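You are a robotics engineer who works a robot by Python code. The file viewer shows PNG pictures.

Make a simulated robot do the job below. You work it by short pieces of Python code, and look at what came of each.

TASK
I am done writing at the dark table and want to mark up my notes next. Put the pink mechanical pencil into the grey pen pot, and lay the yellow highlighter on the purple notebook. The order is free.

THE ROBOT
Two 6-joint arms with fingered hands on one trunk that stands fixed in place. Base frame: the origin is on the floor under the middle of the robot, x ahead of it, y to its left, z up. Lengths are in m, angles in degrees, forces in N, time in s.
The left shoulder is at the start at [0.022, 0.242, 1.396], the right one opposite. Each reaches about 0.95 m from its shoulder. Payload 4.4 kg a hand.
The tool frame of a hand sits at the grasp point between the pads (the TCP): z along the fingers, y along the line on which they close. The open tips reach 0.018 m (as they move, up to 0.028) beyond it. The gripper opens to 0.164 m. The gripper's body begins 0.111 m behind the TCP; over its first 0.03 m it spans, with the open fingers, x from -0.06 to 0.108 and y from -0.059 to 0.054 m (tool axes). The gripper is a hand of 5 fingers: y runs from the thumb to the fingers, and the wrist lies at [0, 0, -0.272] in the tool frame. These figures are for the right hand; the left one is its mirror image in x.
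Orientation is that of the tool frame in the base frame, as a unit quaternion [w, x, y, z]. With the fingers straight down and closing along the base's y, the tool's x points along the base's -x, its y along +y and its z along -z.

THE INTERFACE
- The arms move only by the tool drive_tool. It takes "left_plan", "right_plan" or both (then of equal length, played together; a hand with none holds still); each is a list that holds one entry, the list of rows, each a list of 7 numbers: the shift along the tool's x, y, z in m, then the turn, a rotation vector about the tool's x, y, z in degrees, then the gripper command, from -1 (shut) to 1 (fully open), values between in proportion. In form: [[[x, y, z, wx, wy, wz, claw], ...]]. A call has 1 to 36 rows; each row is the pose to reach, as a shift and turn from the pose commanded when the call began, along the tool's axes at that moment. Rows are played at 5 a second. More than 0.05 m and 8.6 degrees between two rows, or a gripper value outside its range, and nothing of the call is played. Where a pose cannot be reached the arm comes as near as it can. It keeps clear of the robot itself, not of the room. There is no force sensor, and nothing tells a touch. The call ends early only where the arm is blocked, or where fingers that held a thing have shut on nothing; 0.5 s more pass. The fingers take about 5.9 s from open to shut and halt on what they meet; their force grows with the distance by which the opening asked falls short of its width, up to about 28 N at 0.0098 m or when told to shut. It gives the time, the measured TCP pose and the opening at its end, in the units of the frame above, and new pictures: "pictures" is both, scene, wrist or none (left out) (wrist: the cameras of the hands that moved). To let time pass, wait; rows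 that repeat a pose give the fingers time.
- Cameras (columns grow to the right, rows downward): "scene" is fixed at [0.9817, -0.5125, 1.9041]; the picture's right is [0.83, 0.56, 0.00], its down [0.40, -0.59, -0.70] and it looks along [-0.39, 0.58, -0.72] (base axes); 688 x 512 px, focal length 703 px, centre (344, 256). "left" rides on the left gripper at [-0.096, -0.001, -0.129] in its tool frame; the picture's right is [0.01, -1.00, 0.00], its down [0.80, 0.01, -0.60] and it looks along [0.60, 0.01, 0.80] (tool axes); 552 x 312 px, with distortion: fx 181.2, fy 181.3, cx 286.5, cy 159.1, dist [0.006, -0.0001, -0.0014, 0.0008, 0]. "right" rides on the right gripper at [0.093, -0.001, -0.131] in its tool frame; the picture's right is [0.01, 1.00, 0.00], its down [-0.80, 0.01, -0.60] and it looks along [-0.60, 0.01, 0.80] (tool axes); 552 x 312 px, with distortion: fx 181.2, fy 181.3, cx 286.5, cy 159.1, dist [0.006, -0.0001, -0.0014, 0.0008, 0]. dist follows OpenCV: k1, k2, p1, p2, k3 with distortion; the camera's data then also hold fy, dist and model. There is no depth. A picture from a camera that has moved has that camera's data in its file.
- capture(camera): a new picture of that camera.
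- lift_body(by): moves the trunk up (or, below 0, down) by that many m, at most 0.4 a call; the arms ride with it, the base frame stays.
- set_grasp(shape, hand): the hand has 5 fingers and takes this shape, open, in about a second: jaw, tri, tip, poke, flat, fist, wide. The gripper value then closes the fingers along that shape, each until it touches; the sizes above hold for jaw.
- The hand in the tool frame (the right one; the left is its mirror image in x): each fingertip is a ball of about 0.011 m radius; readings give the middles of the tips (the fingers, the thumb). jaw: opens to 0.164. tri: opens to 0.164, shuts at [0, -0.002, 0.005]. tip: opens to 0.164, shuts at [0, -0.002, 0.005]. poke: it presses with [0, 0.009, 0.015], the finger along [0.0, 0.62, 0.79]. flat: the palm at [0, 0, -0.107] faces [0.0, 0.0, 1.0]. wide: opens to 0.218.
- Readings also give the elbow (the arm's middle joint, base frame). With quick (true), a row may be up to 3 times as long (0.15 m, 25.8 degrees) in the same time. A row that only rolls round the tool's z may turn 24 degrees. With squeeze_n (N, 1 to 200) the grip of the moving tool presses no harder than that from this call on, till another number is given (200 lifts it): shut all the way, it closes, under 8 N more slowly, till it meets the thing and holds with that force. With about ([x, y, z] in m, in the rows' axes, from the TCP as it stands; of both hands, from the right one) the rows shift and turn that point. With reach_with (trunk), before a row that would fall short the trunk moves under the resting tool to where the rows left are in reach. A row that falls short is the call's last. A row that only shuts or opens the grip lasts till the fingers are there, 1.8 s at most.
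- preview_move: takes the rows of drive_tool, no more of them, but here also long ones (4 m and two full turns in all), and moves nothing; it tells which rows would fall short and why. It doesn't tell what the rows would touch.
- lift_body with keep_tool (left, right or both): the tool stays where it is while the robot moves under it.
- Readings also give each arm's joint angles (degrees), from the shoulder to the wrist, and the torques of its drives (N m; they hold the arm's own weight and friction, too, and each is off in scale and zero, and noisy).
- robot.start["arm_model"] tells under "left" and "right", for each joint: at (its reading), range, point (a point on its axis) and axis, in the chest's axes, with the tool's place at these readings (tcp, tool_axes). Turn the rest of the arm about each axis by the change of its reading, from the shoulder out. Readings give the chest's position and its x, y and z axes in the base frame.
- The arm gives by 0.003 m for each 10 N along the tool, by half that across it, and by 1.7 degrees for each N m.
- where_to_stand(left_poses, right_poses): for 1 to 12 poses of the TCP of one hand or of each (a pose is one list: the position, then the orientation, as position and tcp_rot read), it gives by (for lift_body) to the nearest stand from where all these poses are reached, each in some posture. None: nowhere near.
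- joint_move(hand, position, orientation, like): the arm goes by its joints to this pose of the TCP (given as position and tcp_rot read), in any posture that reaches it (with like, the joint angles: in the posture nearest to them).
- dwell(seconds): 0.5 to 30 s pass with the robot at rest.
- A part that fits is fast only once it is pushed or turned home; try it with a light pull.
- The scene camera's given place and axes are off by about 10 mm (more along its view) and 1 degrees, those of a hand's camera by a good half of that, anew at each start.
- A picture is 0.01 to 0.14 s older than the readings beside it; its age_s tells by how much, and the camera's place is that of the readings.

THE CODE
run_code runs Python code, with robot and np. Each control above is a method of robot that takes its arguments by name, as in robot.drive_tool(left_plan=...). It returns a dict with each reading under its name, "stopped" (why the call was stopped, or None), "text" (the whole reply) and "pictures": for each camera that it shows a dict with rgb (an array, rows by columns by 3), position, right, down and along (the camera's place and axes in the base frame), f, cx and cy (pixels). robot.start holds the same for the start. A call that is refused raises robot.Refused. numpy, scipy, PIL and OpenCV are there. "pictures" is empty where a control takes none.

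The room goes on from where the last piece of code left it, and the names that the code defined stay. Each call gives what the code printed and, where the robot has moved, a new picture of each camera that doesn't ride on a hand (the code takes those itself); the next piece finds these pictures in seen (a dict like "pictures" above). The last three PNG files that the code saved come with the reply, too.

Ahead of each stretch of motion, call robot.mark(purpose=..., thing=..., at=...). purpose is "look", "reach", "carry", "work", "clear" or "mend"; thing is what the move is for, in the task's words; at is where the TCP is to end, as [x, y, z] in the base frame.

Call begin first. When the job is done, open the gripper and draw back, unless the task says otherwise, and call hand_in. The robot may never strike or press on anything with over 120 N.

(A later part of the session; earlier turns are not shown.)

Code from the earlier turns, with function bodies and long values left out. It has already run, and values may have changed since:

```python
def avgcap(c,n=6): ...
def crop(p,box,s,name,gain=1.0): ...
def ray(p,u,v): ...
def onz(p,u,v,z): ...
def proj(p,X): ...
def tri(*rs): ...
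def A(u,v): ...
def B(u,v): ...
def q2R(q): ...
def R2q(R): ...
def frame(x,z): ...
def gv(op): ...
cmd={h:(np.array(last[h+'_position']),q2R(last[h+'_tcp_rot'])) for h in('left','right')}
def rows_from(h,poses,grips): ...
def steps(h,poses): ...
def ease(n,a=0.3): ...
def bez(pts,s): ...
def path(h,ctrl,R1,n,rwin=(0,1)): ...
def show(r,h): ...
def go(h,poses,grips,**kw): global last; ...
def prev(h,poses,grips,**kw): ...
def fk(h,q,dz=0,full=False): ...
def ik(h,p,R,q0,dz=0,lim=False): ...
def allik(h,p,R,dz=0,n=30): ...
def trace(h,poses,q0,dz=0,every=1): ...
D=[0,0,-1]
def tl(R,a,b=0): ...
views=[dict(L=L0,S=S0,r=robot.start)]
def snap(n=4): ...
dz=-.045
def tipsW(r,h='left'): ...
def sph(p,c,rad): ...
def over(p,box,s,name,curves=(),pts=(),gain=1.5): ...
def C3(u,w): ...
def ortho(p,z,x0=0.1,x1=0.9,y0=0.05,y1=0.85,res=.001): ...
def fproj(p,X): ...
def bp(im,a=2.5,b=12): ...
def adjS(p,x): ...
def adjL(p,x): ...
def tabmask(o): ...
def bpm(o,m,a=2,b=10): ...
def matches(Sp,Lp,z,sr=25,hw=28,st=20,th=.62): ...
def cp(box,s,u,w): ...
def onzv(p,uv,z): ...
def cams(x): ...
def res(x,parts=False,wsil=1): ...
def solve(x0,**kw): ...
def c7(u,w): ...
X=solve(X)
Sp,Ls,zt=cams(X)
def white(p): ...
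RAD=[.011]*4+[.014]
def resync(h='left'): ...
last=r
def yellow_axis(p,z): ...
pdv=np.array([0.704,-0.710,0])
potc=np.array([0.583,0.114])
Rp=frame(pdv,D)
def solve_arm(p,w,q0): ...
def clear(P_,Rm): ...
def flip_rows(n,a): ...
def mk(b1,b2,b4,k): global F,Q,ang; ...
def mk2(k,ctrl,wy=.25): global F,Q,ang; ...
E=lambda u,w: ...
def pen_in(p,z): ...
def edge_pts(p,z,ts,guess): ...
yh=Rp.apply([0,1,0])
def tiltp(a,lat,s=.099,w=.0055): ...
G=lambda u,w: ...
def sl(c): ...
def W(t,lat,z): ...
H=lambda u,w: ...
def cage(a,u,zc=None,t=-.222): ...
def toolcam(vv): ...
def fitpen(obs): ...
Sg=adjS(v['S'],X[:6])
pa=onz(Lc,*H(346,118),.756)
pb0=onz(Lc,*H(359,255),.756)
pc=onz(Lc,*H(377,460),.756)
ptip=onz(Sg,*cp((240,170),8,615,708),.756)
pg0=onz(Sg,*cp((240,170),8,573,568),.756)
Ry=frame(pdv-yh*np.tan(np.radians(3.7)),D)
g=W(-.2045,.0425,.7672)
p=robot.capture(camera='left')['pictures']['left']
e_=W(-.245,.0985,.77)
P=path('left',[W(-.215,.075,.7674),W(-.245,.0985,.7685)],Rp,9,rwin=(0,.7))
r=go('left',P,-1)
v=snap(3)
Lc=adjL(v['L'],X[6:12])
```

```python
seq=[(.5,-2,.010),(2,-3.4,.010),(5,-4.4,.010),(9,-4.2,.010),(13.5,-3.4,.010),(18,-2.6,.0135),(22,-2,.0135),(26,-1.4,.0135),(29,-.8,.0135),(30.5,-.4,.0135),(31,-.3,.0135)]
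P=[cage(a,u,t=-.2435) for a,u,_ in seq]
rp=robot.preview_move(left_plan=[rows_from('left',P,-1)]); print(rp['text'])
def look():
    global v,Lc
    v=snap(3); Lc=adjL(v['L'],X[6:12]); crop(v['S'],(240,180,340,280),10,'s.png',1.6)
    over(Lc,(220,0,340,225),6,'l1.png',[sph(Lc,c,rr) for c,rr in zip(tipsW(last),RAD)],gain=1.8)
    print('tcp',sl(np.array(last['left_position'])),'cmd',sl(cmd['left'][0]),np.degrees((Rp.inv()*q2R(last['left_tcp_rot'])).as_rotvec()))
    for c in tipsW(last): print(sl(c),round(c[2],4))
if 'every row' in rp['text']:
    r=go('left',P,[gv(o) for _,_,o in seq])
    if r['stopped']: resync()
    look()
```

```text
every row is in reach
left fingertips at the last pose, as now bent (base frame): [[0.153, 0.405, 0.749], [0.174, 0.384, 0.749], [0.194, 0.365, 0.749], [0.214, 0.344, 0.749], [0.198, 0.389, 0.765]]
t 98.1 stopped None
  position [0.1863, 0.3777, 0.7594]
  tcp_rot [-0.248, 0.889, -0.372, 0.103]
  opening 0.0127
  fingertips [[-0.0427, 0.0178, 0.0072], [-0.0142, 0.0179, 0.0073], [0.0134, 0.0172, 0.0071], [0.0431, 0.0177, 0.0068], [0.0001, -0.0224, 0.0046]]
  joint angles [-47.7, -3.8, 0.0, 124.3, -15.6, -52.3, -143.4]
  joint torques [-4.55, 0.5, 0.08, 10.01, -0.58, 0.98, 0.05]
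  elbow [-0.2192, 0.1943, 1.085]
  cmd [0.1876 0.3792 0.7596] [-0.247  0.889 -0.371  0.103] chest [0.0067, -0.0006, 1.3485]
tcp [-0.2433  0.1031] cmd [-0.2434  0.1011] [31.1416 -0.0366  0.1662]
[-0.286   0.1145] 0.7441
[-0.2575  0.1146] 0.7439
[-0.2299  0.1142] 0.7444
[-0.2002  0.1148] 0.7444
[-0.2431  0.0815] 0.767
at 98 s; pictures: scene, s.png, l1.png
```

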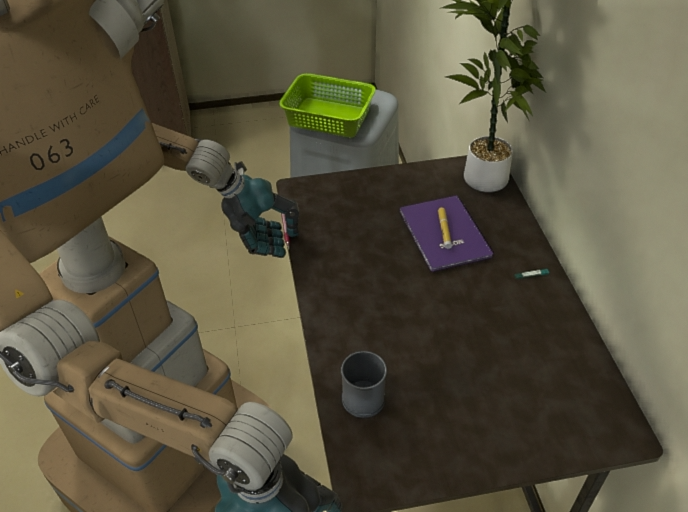

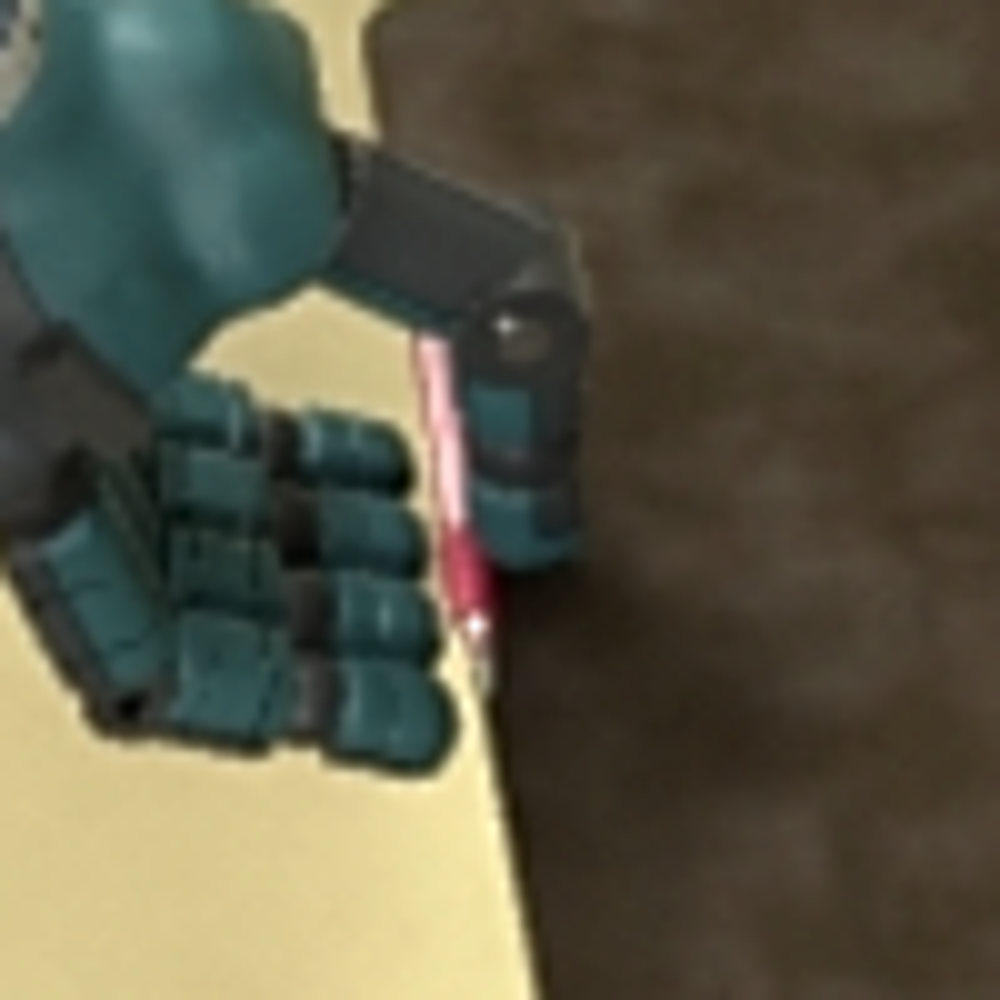

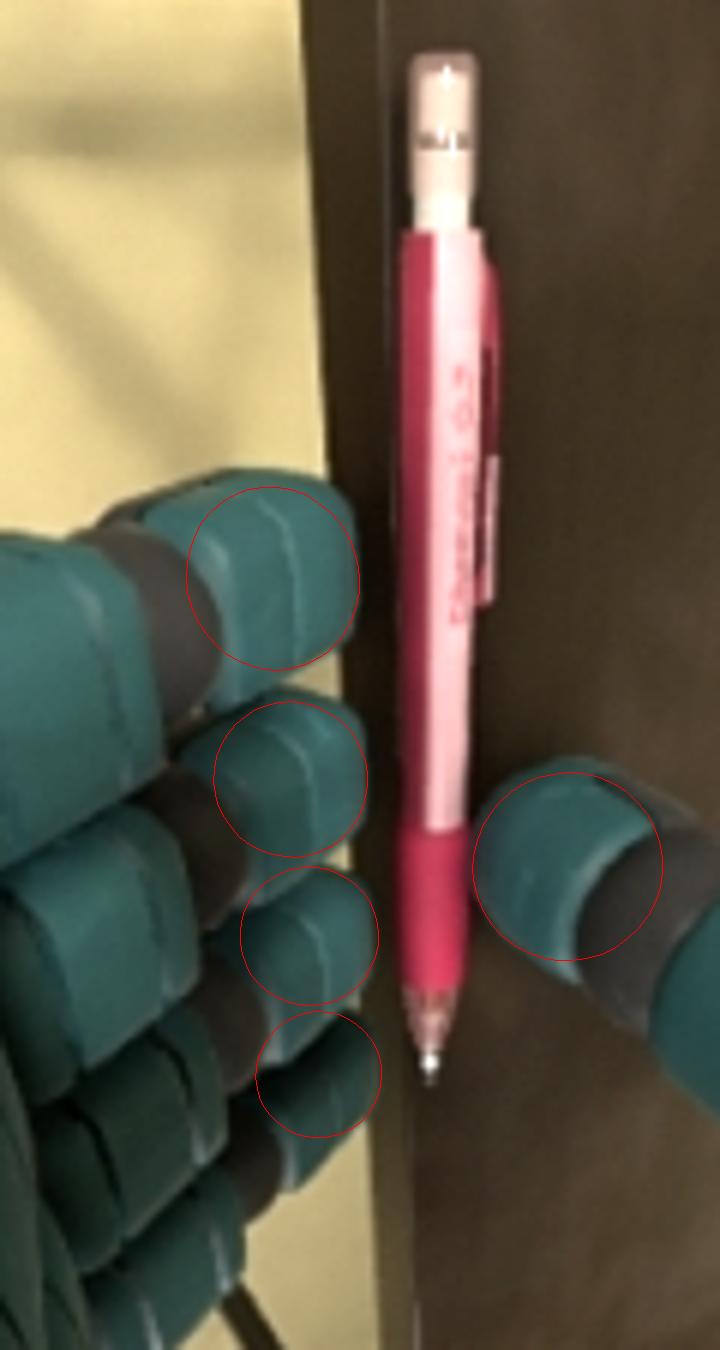

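```python
fx,fe=fitpen({'b0':H(442,230),'clip':H(484,606),'g0':H(434,829),'g1':H(432,990),'tip':H(430,1086)}); print(fx,fe)
print('edge line',[sl(onz(Lc,*H(*a),.751)) for a in[(381,30),(393,480),(413,1180),(418,1340)]],'pencil',[sl(onz(Lc,*H(*a),.756)) for a in[(442,230),(434,829),(430,1086)]])
Rm=q2R(last['left_tcp_rot']); c=Rm.apply([0,fx[1],fx[2]])+last['left_position']; print(sl(c),c[2])
```

```text
[ 0.0957 -0.002   0.0028  0.0148] [ 0.  -0.1 -0.   0.1 -0.   0.5 -0.1 -0.3  0.1 -0.2]
edge line [array([-0.3391,  0.1004]), array([-0.2974,  0.1004]), array([-0.17  ,  0.1001]), array([-0.1169,  0.0999])] pencil [array([-0.3227,  0.0965]), array([-0.2499,  0.098 ]), array([-0.1985,  0.0992])]
[-0.2433  0.0999] 0.7580629856639653
at 98 s; pictures: none, as the robot has not moved
```

```python
pp=(cmd['left'][0]+cmd['left'][1].apply([0,-.0013,-.0011]),cmd['left'][1])
r=go('left',[pp]*4,[gv(.0135),-1,-1,-1],squeeze_n=2)
if r['stopped']: resync()
look()
```

```text
t 99.4 stopped None
  position [0.1878, 0.3777, 0.7611]
  tcp_rot [-0.247, 0.889, -0.372, 0.103]
  opening 0.0042
  fingertips [[-0.0428, 0.0128, 0.0074], [-0.0147, 0.0131, 0.0071], [0.0142, 0.0126, 0.0067], [0.043, 0.0133, 0.0073], [-0.0001, -0.0194, 0.0042]]
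  joint angles [-47.7, -3.7, 0.0, 124.6, -15.4, -52.8, -143.4]
  joint torques [-3.82, 1.95, -0.29, 10.56, -0.8, 1.25, 0.01]
  elbow [-0.2192, 0.1943, 1.085]
  cmd [0.188  0.3796 0.7612] [-0.247  0.889 -0.371  0.103] chest [0.0066, -0.0006, 1.3485]
tcp [-0.2422  0.102 ] cmd [-0.2434  0.1006] [31.0397  0.008   0.1662]
[-0.285  0.109] 0.7482
[-0.2569  0.1095] 0.7483
[-0.228   0.1094] 0.7489
[-0.1992  0.1098] 0.748
[-0.2423  0.0832] 0.7675
at 99 s; pictures: scene, s.png, l1.png
```

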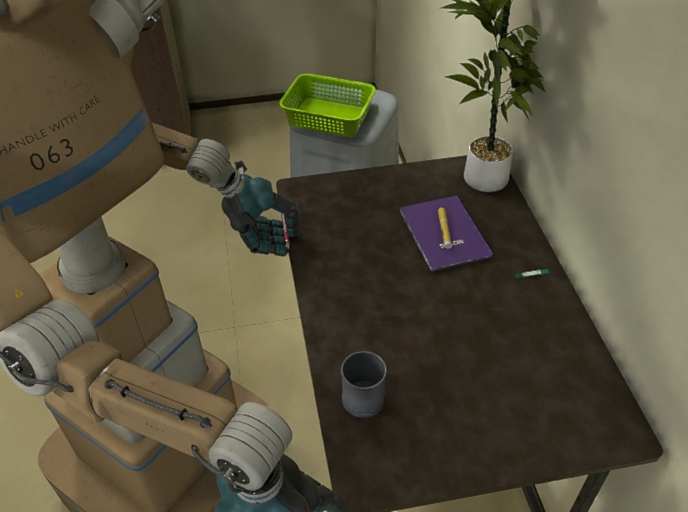

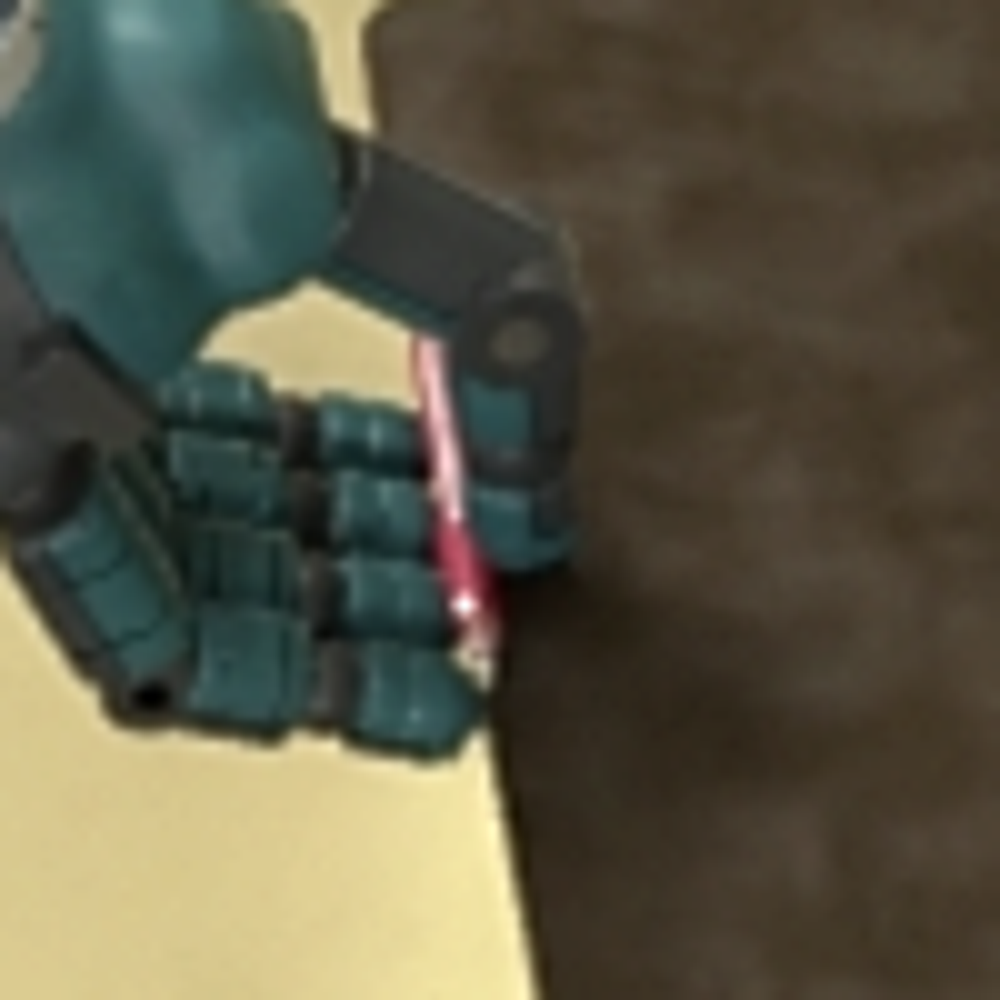

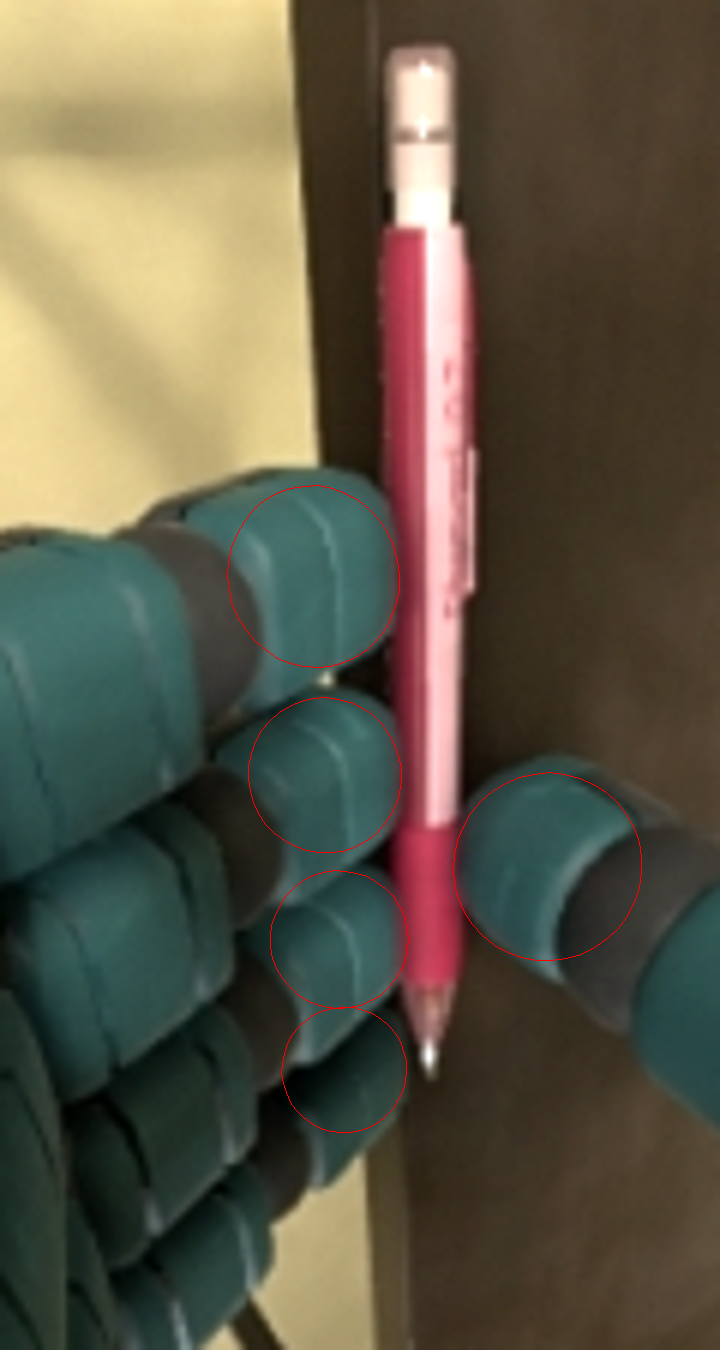

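```python
ref=v['L']
def drift(p,ref):
    out=[]
    for (y0,y1,x0,x1) in[(30,46,286,295),(131,144,289,296),(158,170,289,294)]:
        def prof(q):
            f=q['rgb'][y0:y1,x0:x1].astype(float); g=(f[...,1]/(f[...,0]+1)).mean(1); d=np.abs(np.diff(g)); d=np.clip(d-.3*d.max(),0,None); return (d*np.arange(len(d))).sum()/d.sum()
        out.append(round(prof(p)-prof(ref),2))
    return out
robot.mark(purpose='carry',thing='pink mechanical pencil',at=[0.59,0.107,0.915])
p0,R0c=cmd['left']
r=go('left',path('left',[p0+[0,0,.007]+yh*.001],R0c,4),-1)
if r['stopped']: resync()
look(); print('drift px',drift(v['L'],ref))
```

```text
t 100.7 stopped None
  position [0.1879, 0.3767, 0.768]
  tcp_rot [-0.247, 0.889, -0.372, 0.103]
  opening 0.0042
  fingertips [[-0.0428, 0.0128, 0.0074], [-0.0147, 0.0131, 0.0071], [0.0142, 0.0126, 0.0067], [0.043, 0.0133, 0.0073], [-0.0001, -0.0194, 0.0042]]
  joint angles [-48.0, -4.1, 0.0, 125.8, -15.3, -53.5, -144.1]
  joint torques [-4.81, 1.63, -0.14, 10.0, -0.53, 1.09, 0.08]
  elbow [-0.2203, 0.1918, 1.0874]
  cmd [0.1872 0.3789 0.7682] [-0.247  0.889 -0.371  0.103] chest [0.0067, -0.0006, 1.3485]
tcp [-0.2414  0.1026] cmd [-0.2434  0.1016] [31.0397  0.008   0.1662]
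[-0.2843  0.1097] 0.7551
[-0.2562  0.1102] 0.7552
[-0.2273  0.11  ] 0.7558
[-0.1985  0.1104] 0.7549
[-0.2415  0.0838] 0.7744
drift px [np.float64(-0.03), np.float64(-0.04), np.float64(0.14)]
at 101 s; pictures: scene, s.png, l1.png
```

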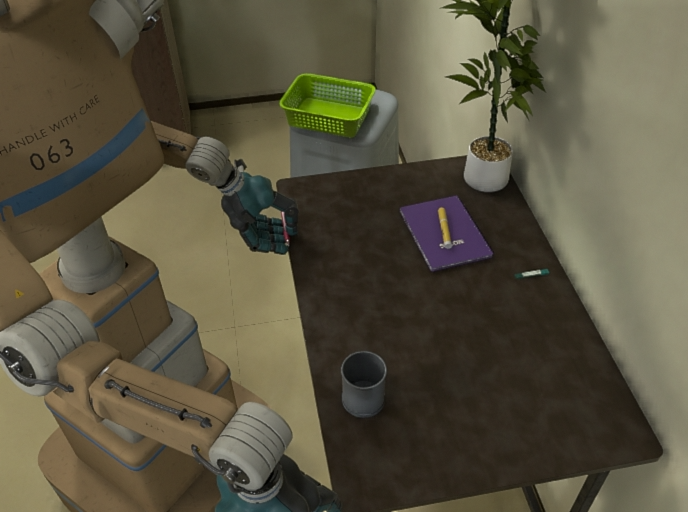

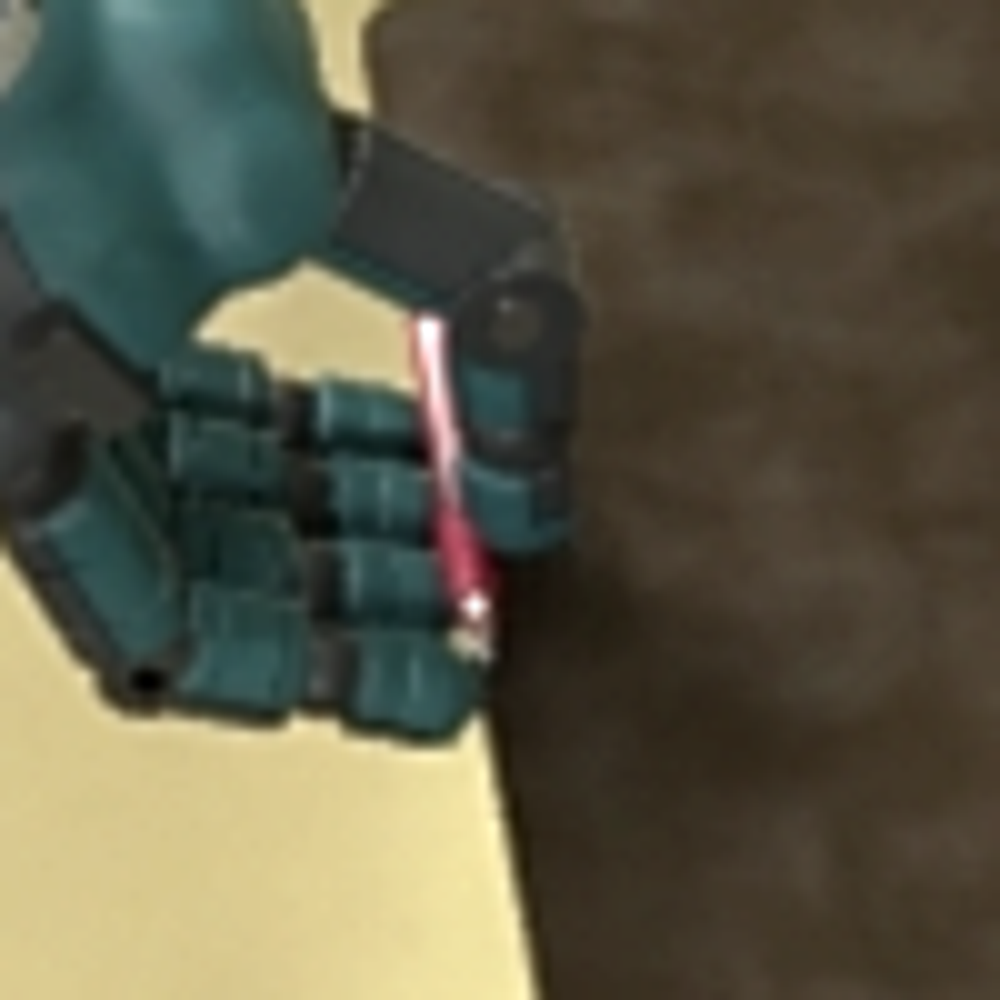

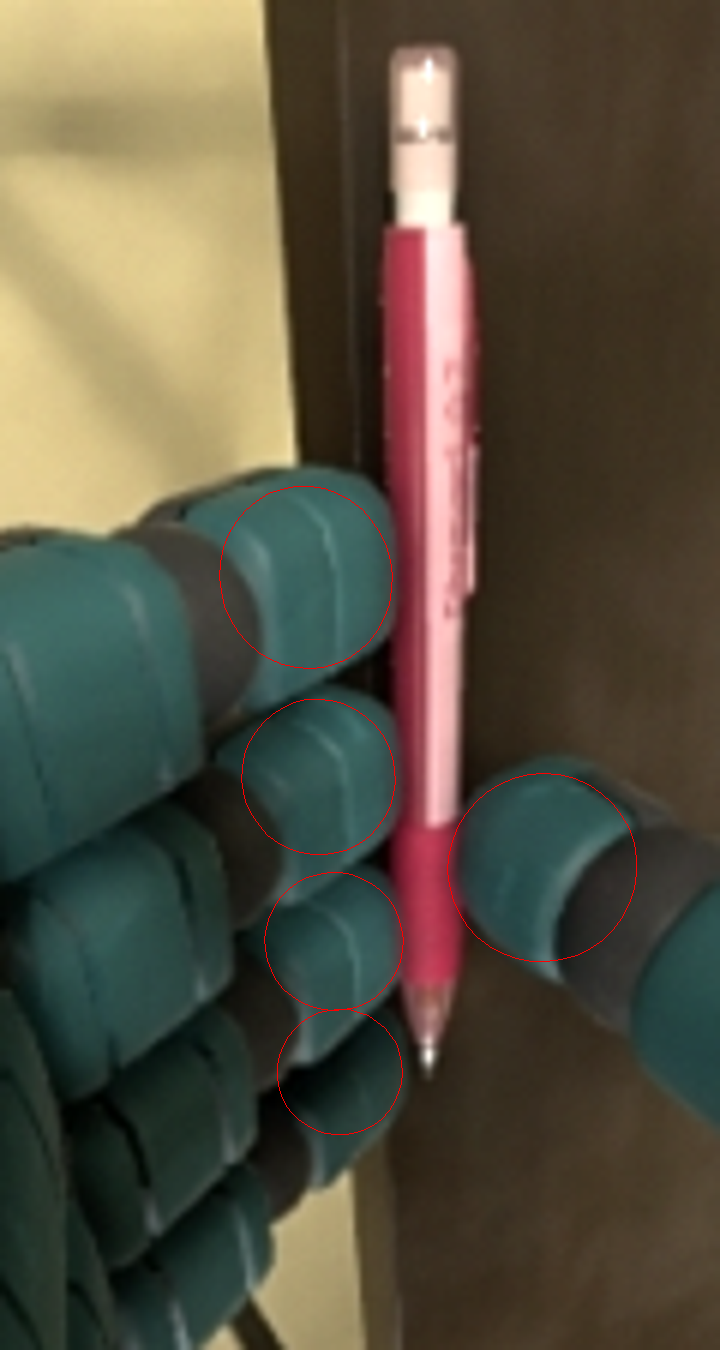

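```python
pts=np.array([onz(Sp,*A(*c),.851) for c in [(350,650),(350,952),(170,800),(532,800)]]); print('pot',pts.mean(0))
def potR(yaw,pit):
    h=np.array([np.cos(np.radians(yaw)),np.sin(np.radians(yaw)),0]); return frame([0,0,1],h+[0,0,-np.tan(np.radians(pit))]),h
Rq,hq=potR(-48,15); pin=np.array([*potc,0])+hq*.014
p0=cmd['left'][0]
PC=path('left',[p0+[0,0,.05]-yh*.005,p0+[0,0,.07]-yh*.14,W(-.02,-.06,.93),pin-hq*.1-yh*.02+[0,0,.985],pin+[0,0,.968]],Rq,23,rwin=(.03,.95))
q=np.array(last['left_joint angles'])
for p_,R_ in PC+[(pin+[0,0,.912],Rq)]:
    q,e=ik('left',p_,R_,q,dz); b=p_+R_.apply([-.096,0,.004]); print(sl(p_),round(p_[2],3),np.round(q),np.round(clear(p_,R_.as_matrix())[:2],3),'button z',round(b[2],3),'r',round(np.linalg.norm(b[:2]-potc),3))
prev('left',PC,-1); prev('left',PC+[(pin+[0,0,.94],Rq),(pin+[0,0,.908],Rq)],-1)
```

```text
pot [0.5841 0.1123 0.851 ]
[-0.2434  0.1014] 0.769 [ -49.   -4.    0.  127.  -15.  -54. -145.] [0.731 0.385] button z 0.766 r 0.57
[-0.2434  0.1007] 0.773 [ -49.   -4.    0.  127.  -15.  -55. -145.] [0.734 0.386] button z 0.769 r 0.57
[-0.2433  0.0986] 0.778 [ -49.   -3.    0.  128.  -13.  -56. -144.] [0.739 0.386] button z 0.773 r 0.57
[-0.2427  0.0939] 0.785 [ -49.    3.    0.  130.   -8.  -57. -142.] [0.744 0.383] button z 0.776 r 0.568
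[-0.2406  0.0855] 0.794 [ -49.   10.    0.  131.   -1.  -58. -138.] [0.75  0.378] button z 0.779 r 0.564
[-0.2356  0.0727] 0.805 [ -48.   19.    0.  132.    6.  -57. -132.] [0.758 0.369] button z 0.783 r 0.556
[-0.225   0.0555] 0.817 [ -46.   29.    0.  131.   15.  -54. -126.] [0.768 0.355] button z 0.789 r 0.541
[-0.2078  0.0367] 0.832 [ -44.   39.    0.  131.   23.  -50. -120.] [0.779 0.334] button z 0.795 r 0.52
[-0.184   0.0187] 0.847 [ -42.   45.    0.  129.   31.  -46. -118.] [0.792 0.308] button z 0.803 r 0.492
[-0.154   0.0029] 0.863 [ -38.   49.    0.  127.   40.  -44. -119.] [0.806 0.278] button z 0.811 r 0.458
[-0.1184 -0.0099] 0.88 [ -33.   50.    0.  126.   48.  -43. -121.] [0.821 0.245] button z 0.821 r 0.418
[-0.0783 -0.0191] 0.897 [ -28.   49.    0.  124.   54.  -44. -125.] [0.837 0.212] button z 0.832 r 0.373
[-0.0348 -0.0246] 0.914 [ -22.   45.    0.  121.   59.  -46. -128.] [0.852 0.182] button z 0.843 r 0.324
[ 0.0106 -0.0264] 0.93 [ -16.   40.    0.  119.   62.  -49. -131.] [0.868 0.159] button z 0.853 r 0.273
[ 0.0566 -0.0247] 0.944 [ -11.   35.    0.  116.   65.  -51. -134.] [0.882 0.134] button z 0.863 r 0.22
[ 0.1016 -0.0201] 0.956 [  -6.   29.    0.  113.   66.  -52. -137.] [0.894 0.101] button z 0.87 r 0.168
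[ 0.142  -0.0137] 0.965 [  -3.   23.    0.  109.   68.  -53. -141.] [0.903 0.071] button z 0.875 r 0.119
[ 0.174  -0.0074] 0.969 [  -0.   19.    0.  105.   71.  -53. -145.] [0.898 0.059] button z 0.877 r 0.08
[ 0.1984 -0.0018] 0.971 [   2.   16.    0.  101.   73.  -52. -149.] [0.892 0.058] button z 0.877 r 0.05
[0.2161 0.0025] 0.97 [   3.   14.    0.   99.   74.  -52. -152.] [0.888 0.059] button z 0.877 r 0.029
[0.2281 0.0054] 0.969 [   4.   12.    0.   98.   73.  -52. -152.] [0.887 0.058] button z 0.876 r 0.016
[0.235  0.0072] 0.968 [   5.   11.    0.   97.   72.  -52. -152.] [0.886 0.057] button z 0.875 r 0.009
[0.2372 0.0077] 0.968 [   5.   11.    0.   97.   71.  -52. -152.] [0.885 0.057] button z 0.874 r 0.007
[0.2372 0.0077] 0.912 [   5.    9.    0.   87.   77.  -49. -164.] [0.829 0.007] button z 0.818 r 0.007
steps (np.float64(0.04818516629324925), np.float64(5.469030954289535))
every row is in reach
left fingertips at the last pose, as now bent (base frame): [[0.579, 0.097, 0.924], [0.584, 0.091, 0.952], [0.589, 0.086, 0.979], [0.594, 0.08, 1.008], [0.609, 0.113, 0.967]]
steps (np.float64(0.04818516629324925), np.float64(5.469030954289535))
every row is in reach
left fingertips at the last pose, as now bent (base frame): [[0.579, 0.097, 0.864], [0.584, 0.091, 0.892], [0.589, 0.086, 0.92], [0.594, 0.08, 0.948], [0.609, 0.113, 0.907]]
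at 101 s; pictures: scene
```

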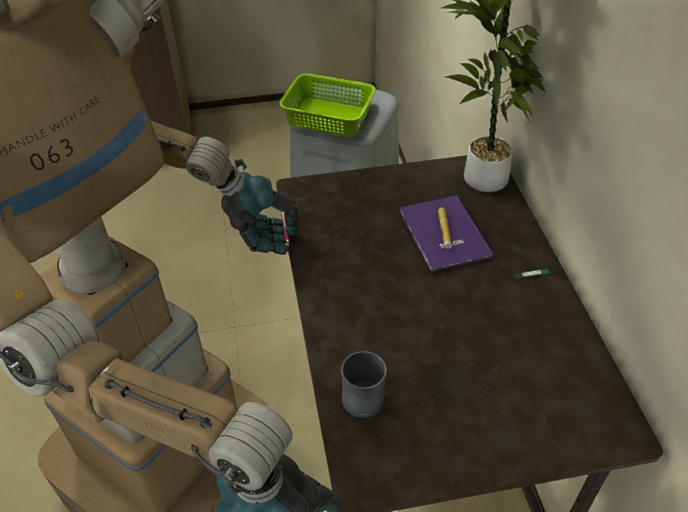

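```python
potc=np.array([0.584,0.113]); pin=np.array([*potc,0])+hq*.015
PC=path('left',[p0+[0,0,.07],p0+[0,0,.085]-yh*.14,W(-.02,-.06,.93),pin-hq*.1-yh*.02+[0,0,.985],pin+[0,0,.966]],Rq,24,rwin=(.03,.95))
rp=robot.preview_move(left_plan=[rows_from('left',PC,-1)]); print(steps('left',PC),rp['text'][:40])
if 'every row' in rp['text']:
    robot.mark(purpose='carry',thing='pink mechanical pencil',at=[float(pin[0]),float(pin[1]),0.912])
    r=go('left',PC,-1)
    if r['stopped']: resync()
    v=snap(1); Lc=adjL(v['L'],X[6:12]); Sg=adjS(v['S'],X[:6])
    th_=np.linspace(0,2*np.pi,60); rim=np.stack([potc[0]+.0405*np.cos(th_),potc[1]+.0405*np.sin(th_),np.full(60,.851)],1)
    bt=q2R(r['left_tcp_rot']).apply([-.096,-.001,.004])+r['left_position']; print('button',bt)
    over(Lc,(0,0,552,312),2,'l.png',[fproj(Lc,rim)],gain=1.3); crop(v['L'],(220,0,340,225),6,'l1.png',1.5)
    over(Sg,(280,240,440,430),6,'s.png',[fproj(Sg,rim)],pts=fproj(Sg,bt)); print('drift',drift(v['L'],ref))
```

```text
(np.float64(0.04610828685733142), np.float64(5.241154664527477)) every row is in reach
left fingertips at
t 105.8 stopped None
  position [0.5906, 0.1, 0.9653]
  tcp_rot [0.248, 0.724, -0.324, 0.556]
  opening 0.0042
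  fingertips [[-0.0428, 0.0128, 0.0074], [-0.0147, 0.0131, 0.0071], [0.0142, 0.0126, 0.0067], [0.043, 0.0133, 0.0073], [-0.0001, -0.0194, 0.0042]]
  joint angles [5.2, 10.5, 0.0, 96.8, 71.4, -52.0, -152.5]
  joint torques [13.82, 1.58, -0.09, 10.96, 1.72, 1.07, 0.19]
  elbow [0.085, 0.3067, 1.0045]
  cmd [0.594  0.1019 0.966 ] [ 0.248  0.725 -0.323  0.556] chest [0.0114, 0.0, 1.3486]
button [0.5774 0.1164 0.8715]
drift [np.float64(-0.04), np.float64(-0.15), np.float64(-0.17)]
at 106 s; pictures: scene, l.png, l1.png, s.png
```

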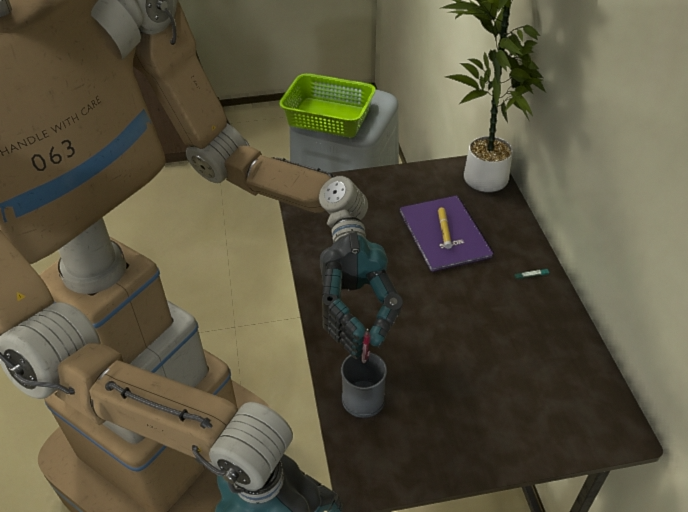

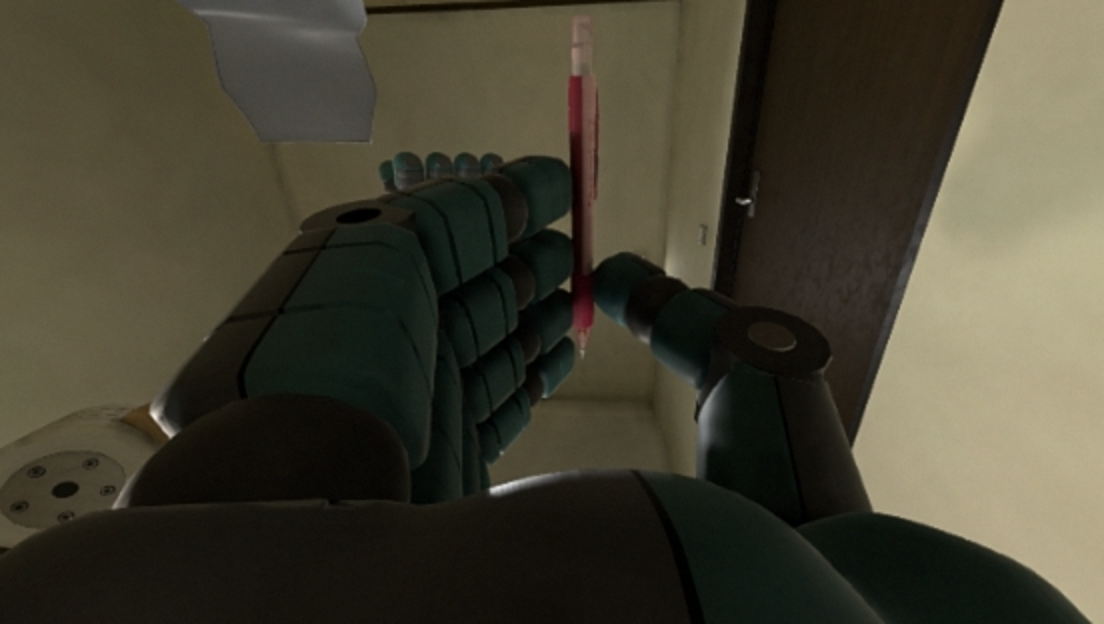

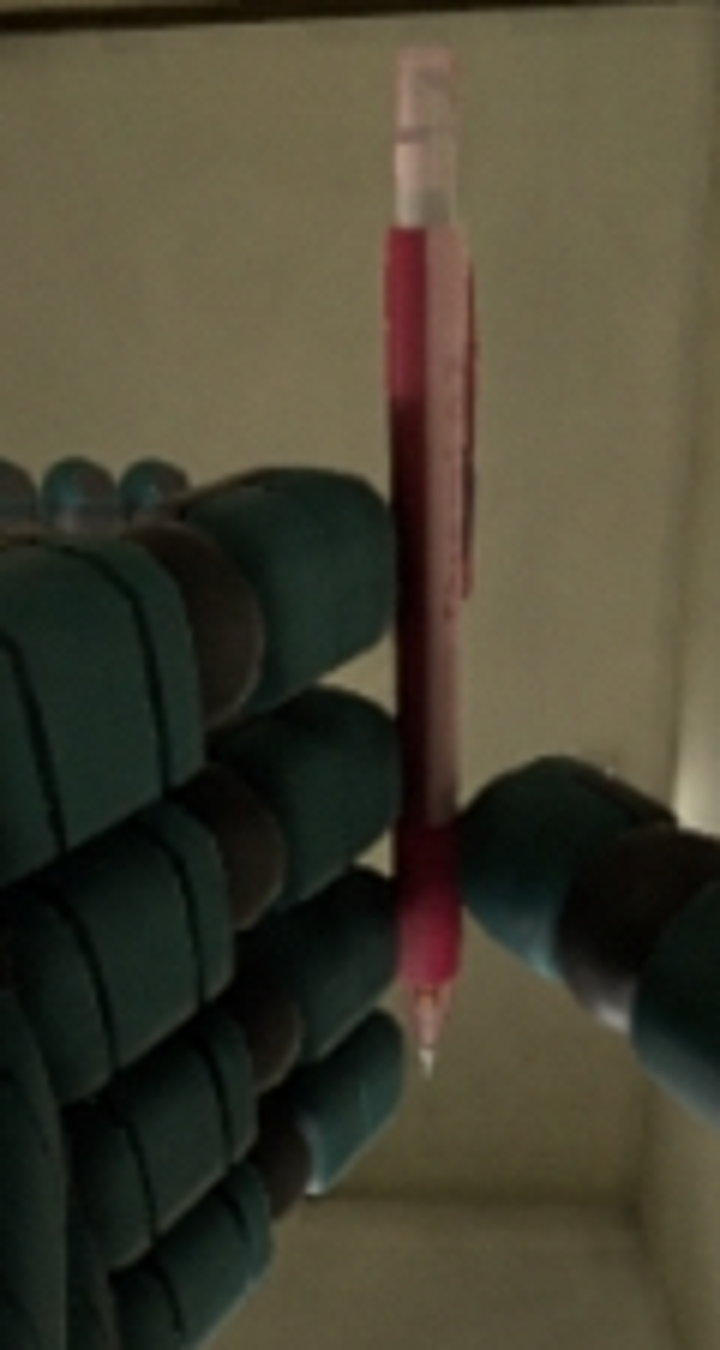

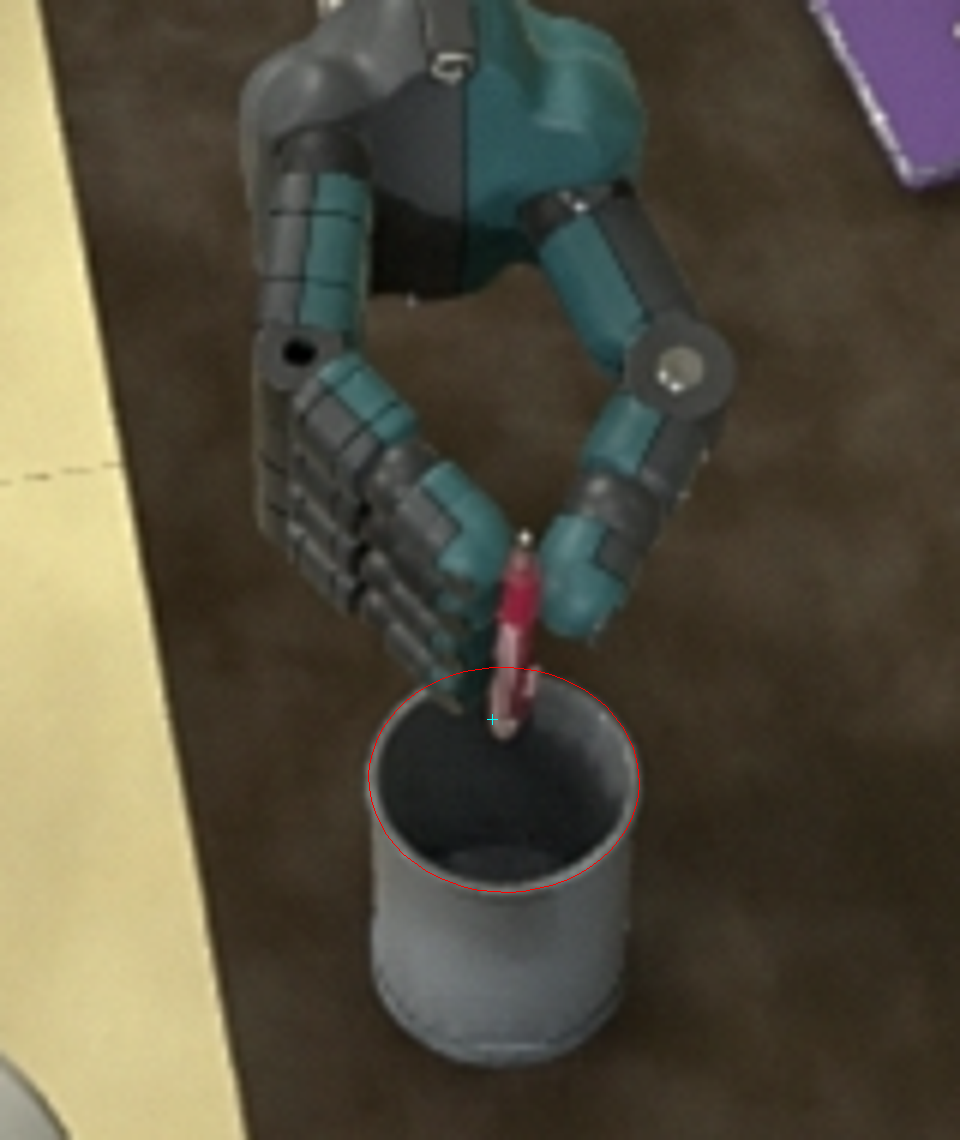

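```python
r=go('left',path('left',[pin+[0,0,.912]],Rq,6),-1)
if r['stopped']: resync()
v=snap(1); Sg=adjS(v['S'],X[:6]); Lc=adjL(v['L'],X[6:12])
over(Sg,(280,240,440,430),6,'s.png',[fproj(Sg,rim)]); over(Lc,(0,0,552,312),2,'l.png',[fproj(Lc,rim)],gain=1.5)
```

```text
t 107.5 stopped None
  position [0.5913, 0.0998, 0.9115]
  tcp_rot [0.247, 0.725, -0.324, 0.555]
  opening 0.0042
  fingertips [[-0.0428, 0.0128, 0.0074], [-0.0147, 0.0131, 0.0071], [0.0142, 0.0126, 0.0067], [0.043, 0.0133, 0.0073], [-0.0001, -0.0194, 0.0042]]
  joint angles [5.1, 9.2, 0.0, 87.4, 77.5, -49.5, -164.3]
  joint torques [13.97, 2.19, -0.08, 11.0, 1.9, 0.6, 0.17]
  elbow [0.081, 0.2958, 1.0063]
  cmd [0.594  0.1019 0.912 ] [ 0.248  0.725 -0.323  0.556] chest [0.0112, -0.0001, 1.3487]
at 107 s; pictures: scene, s.png, l.png
```

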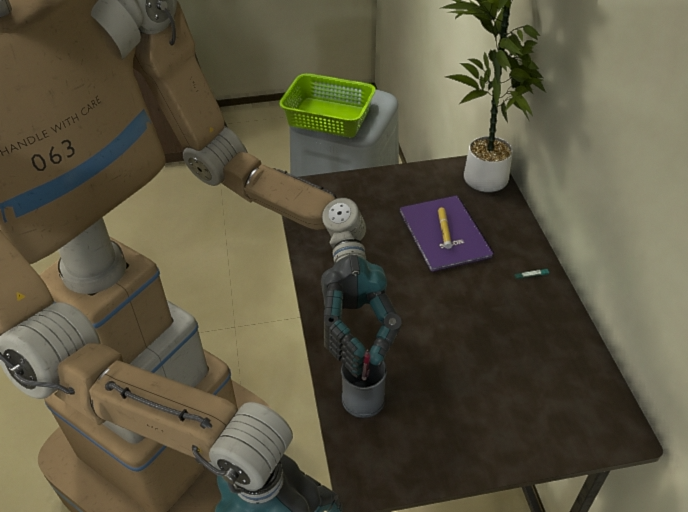

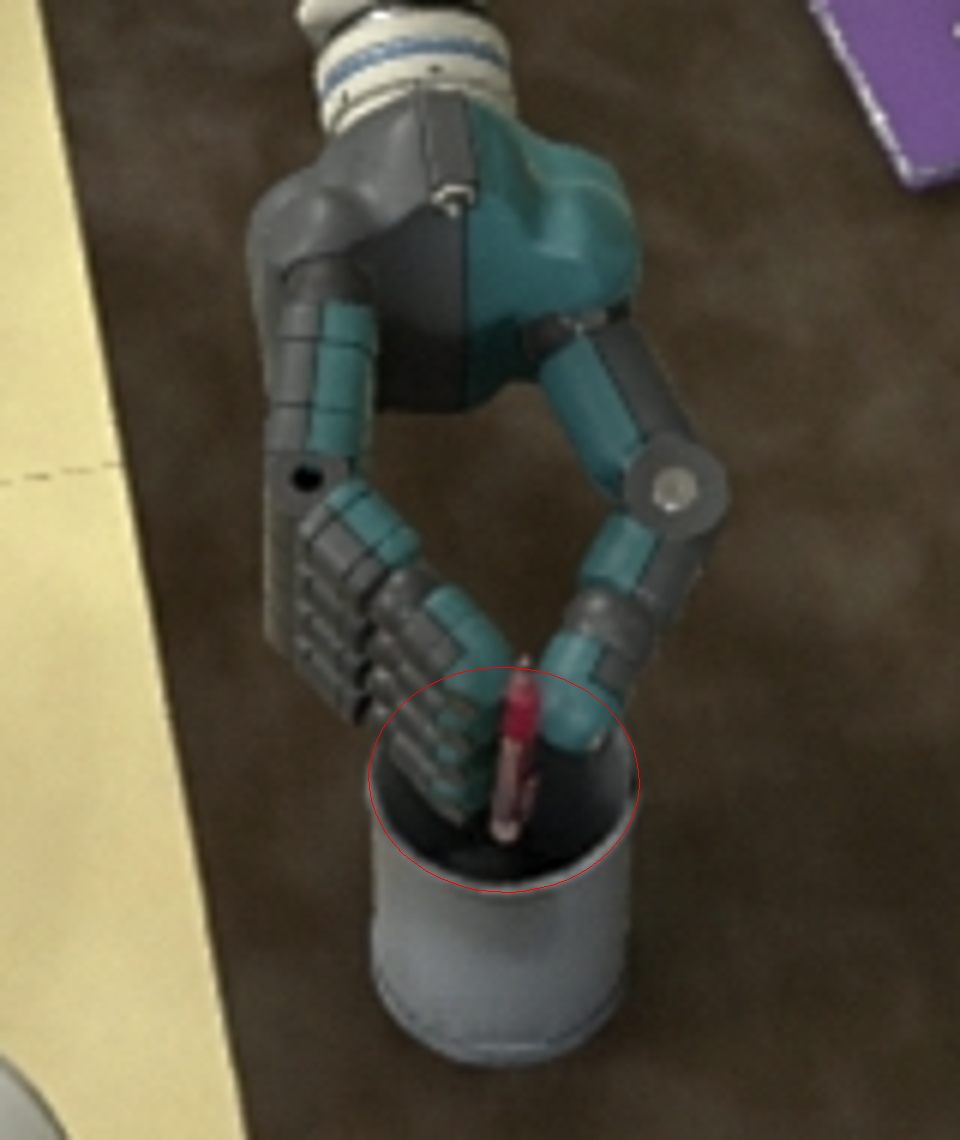

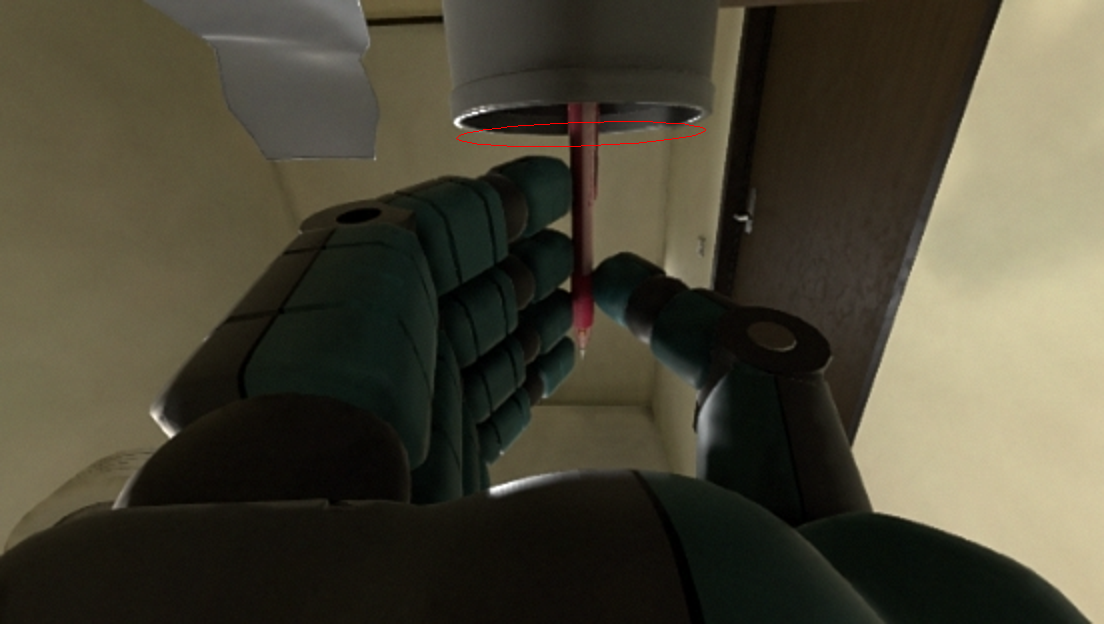

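```python
P=[(pin+[0,0,z],Rq) for z in(.909,.906,.906,.906)]
r=go('left',P,[-1,-1,gv(.016),gv(.04)])
if r['stopped']: resync()
v=snap(2); crop(v['S'],(280,240,440,430),6,'s.png',1.5); crop(v['L'],(0,0,552,312),2,'l.png',1.5)
```

```text
t 109.8 stopped None
  position [0.5934, 0.1014, 0.905]
  tcp_rot [0.247, 0.725, -0.324, 0.555]
  opening 0.0388
  fingertips [[-0.0424, 0.0313, 0.0069], [-0.0144, 0.0311, 0.0068], [0.0142, 0.0314, 0.0076], [0.0428, 0.0309, 0.0061], [-0.0004, -0.0348, 0.0038]]
  joint angles [5.3, 9.1, 0.0, 86.4, 78.1, -49.3, -165.3]
  joint torques [14.38, 1.53, -0.32, 10.67, 1.9, 0.65, 0.16]
  elbow [0.0847, 0.2952, 1.0038]
  cmd [0.594  0.1019 0.906 ] [ 0.248  0.725 -0.323  0.556] chest [0.0112, -0.0001, 1.3486]
at 110 s; pictures: scene, s.png, l.png
```

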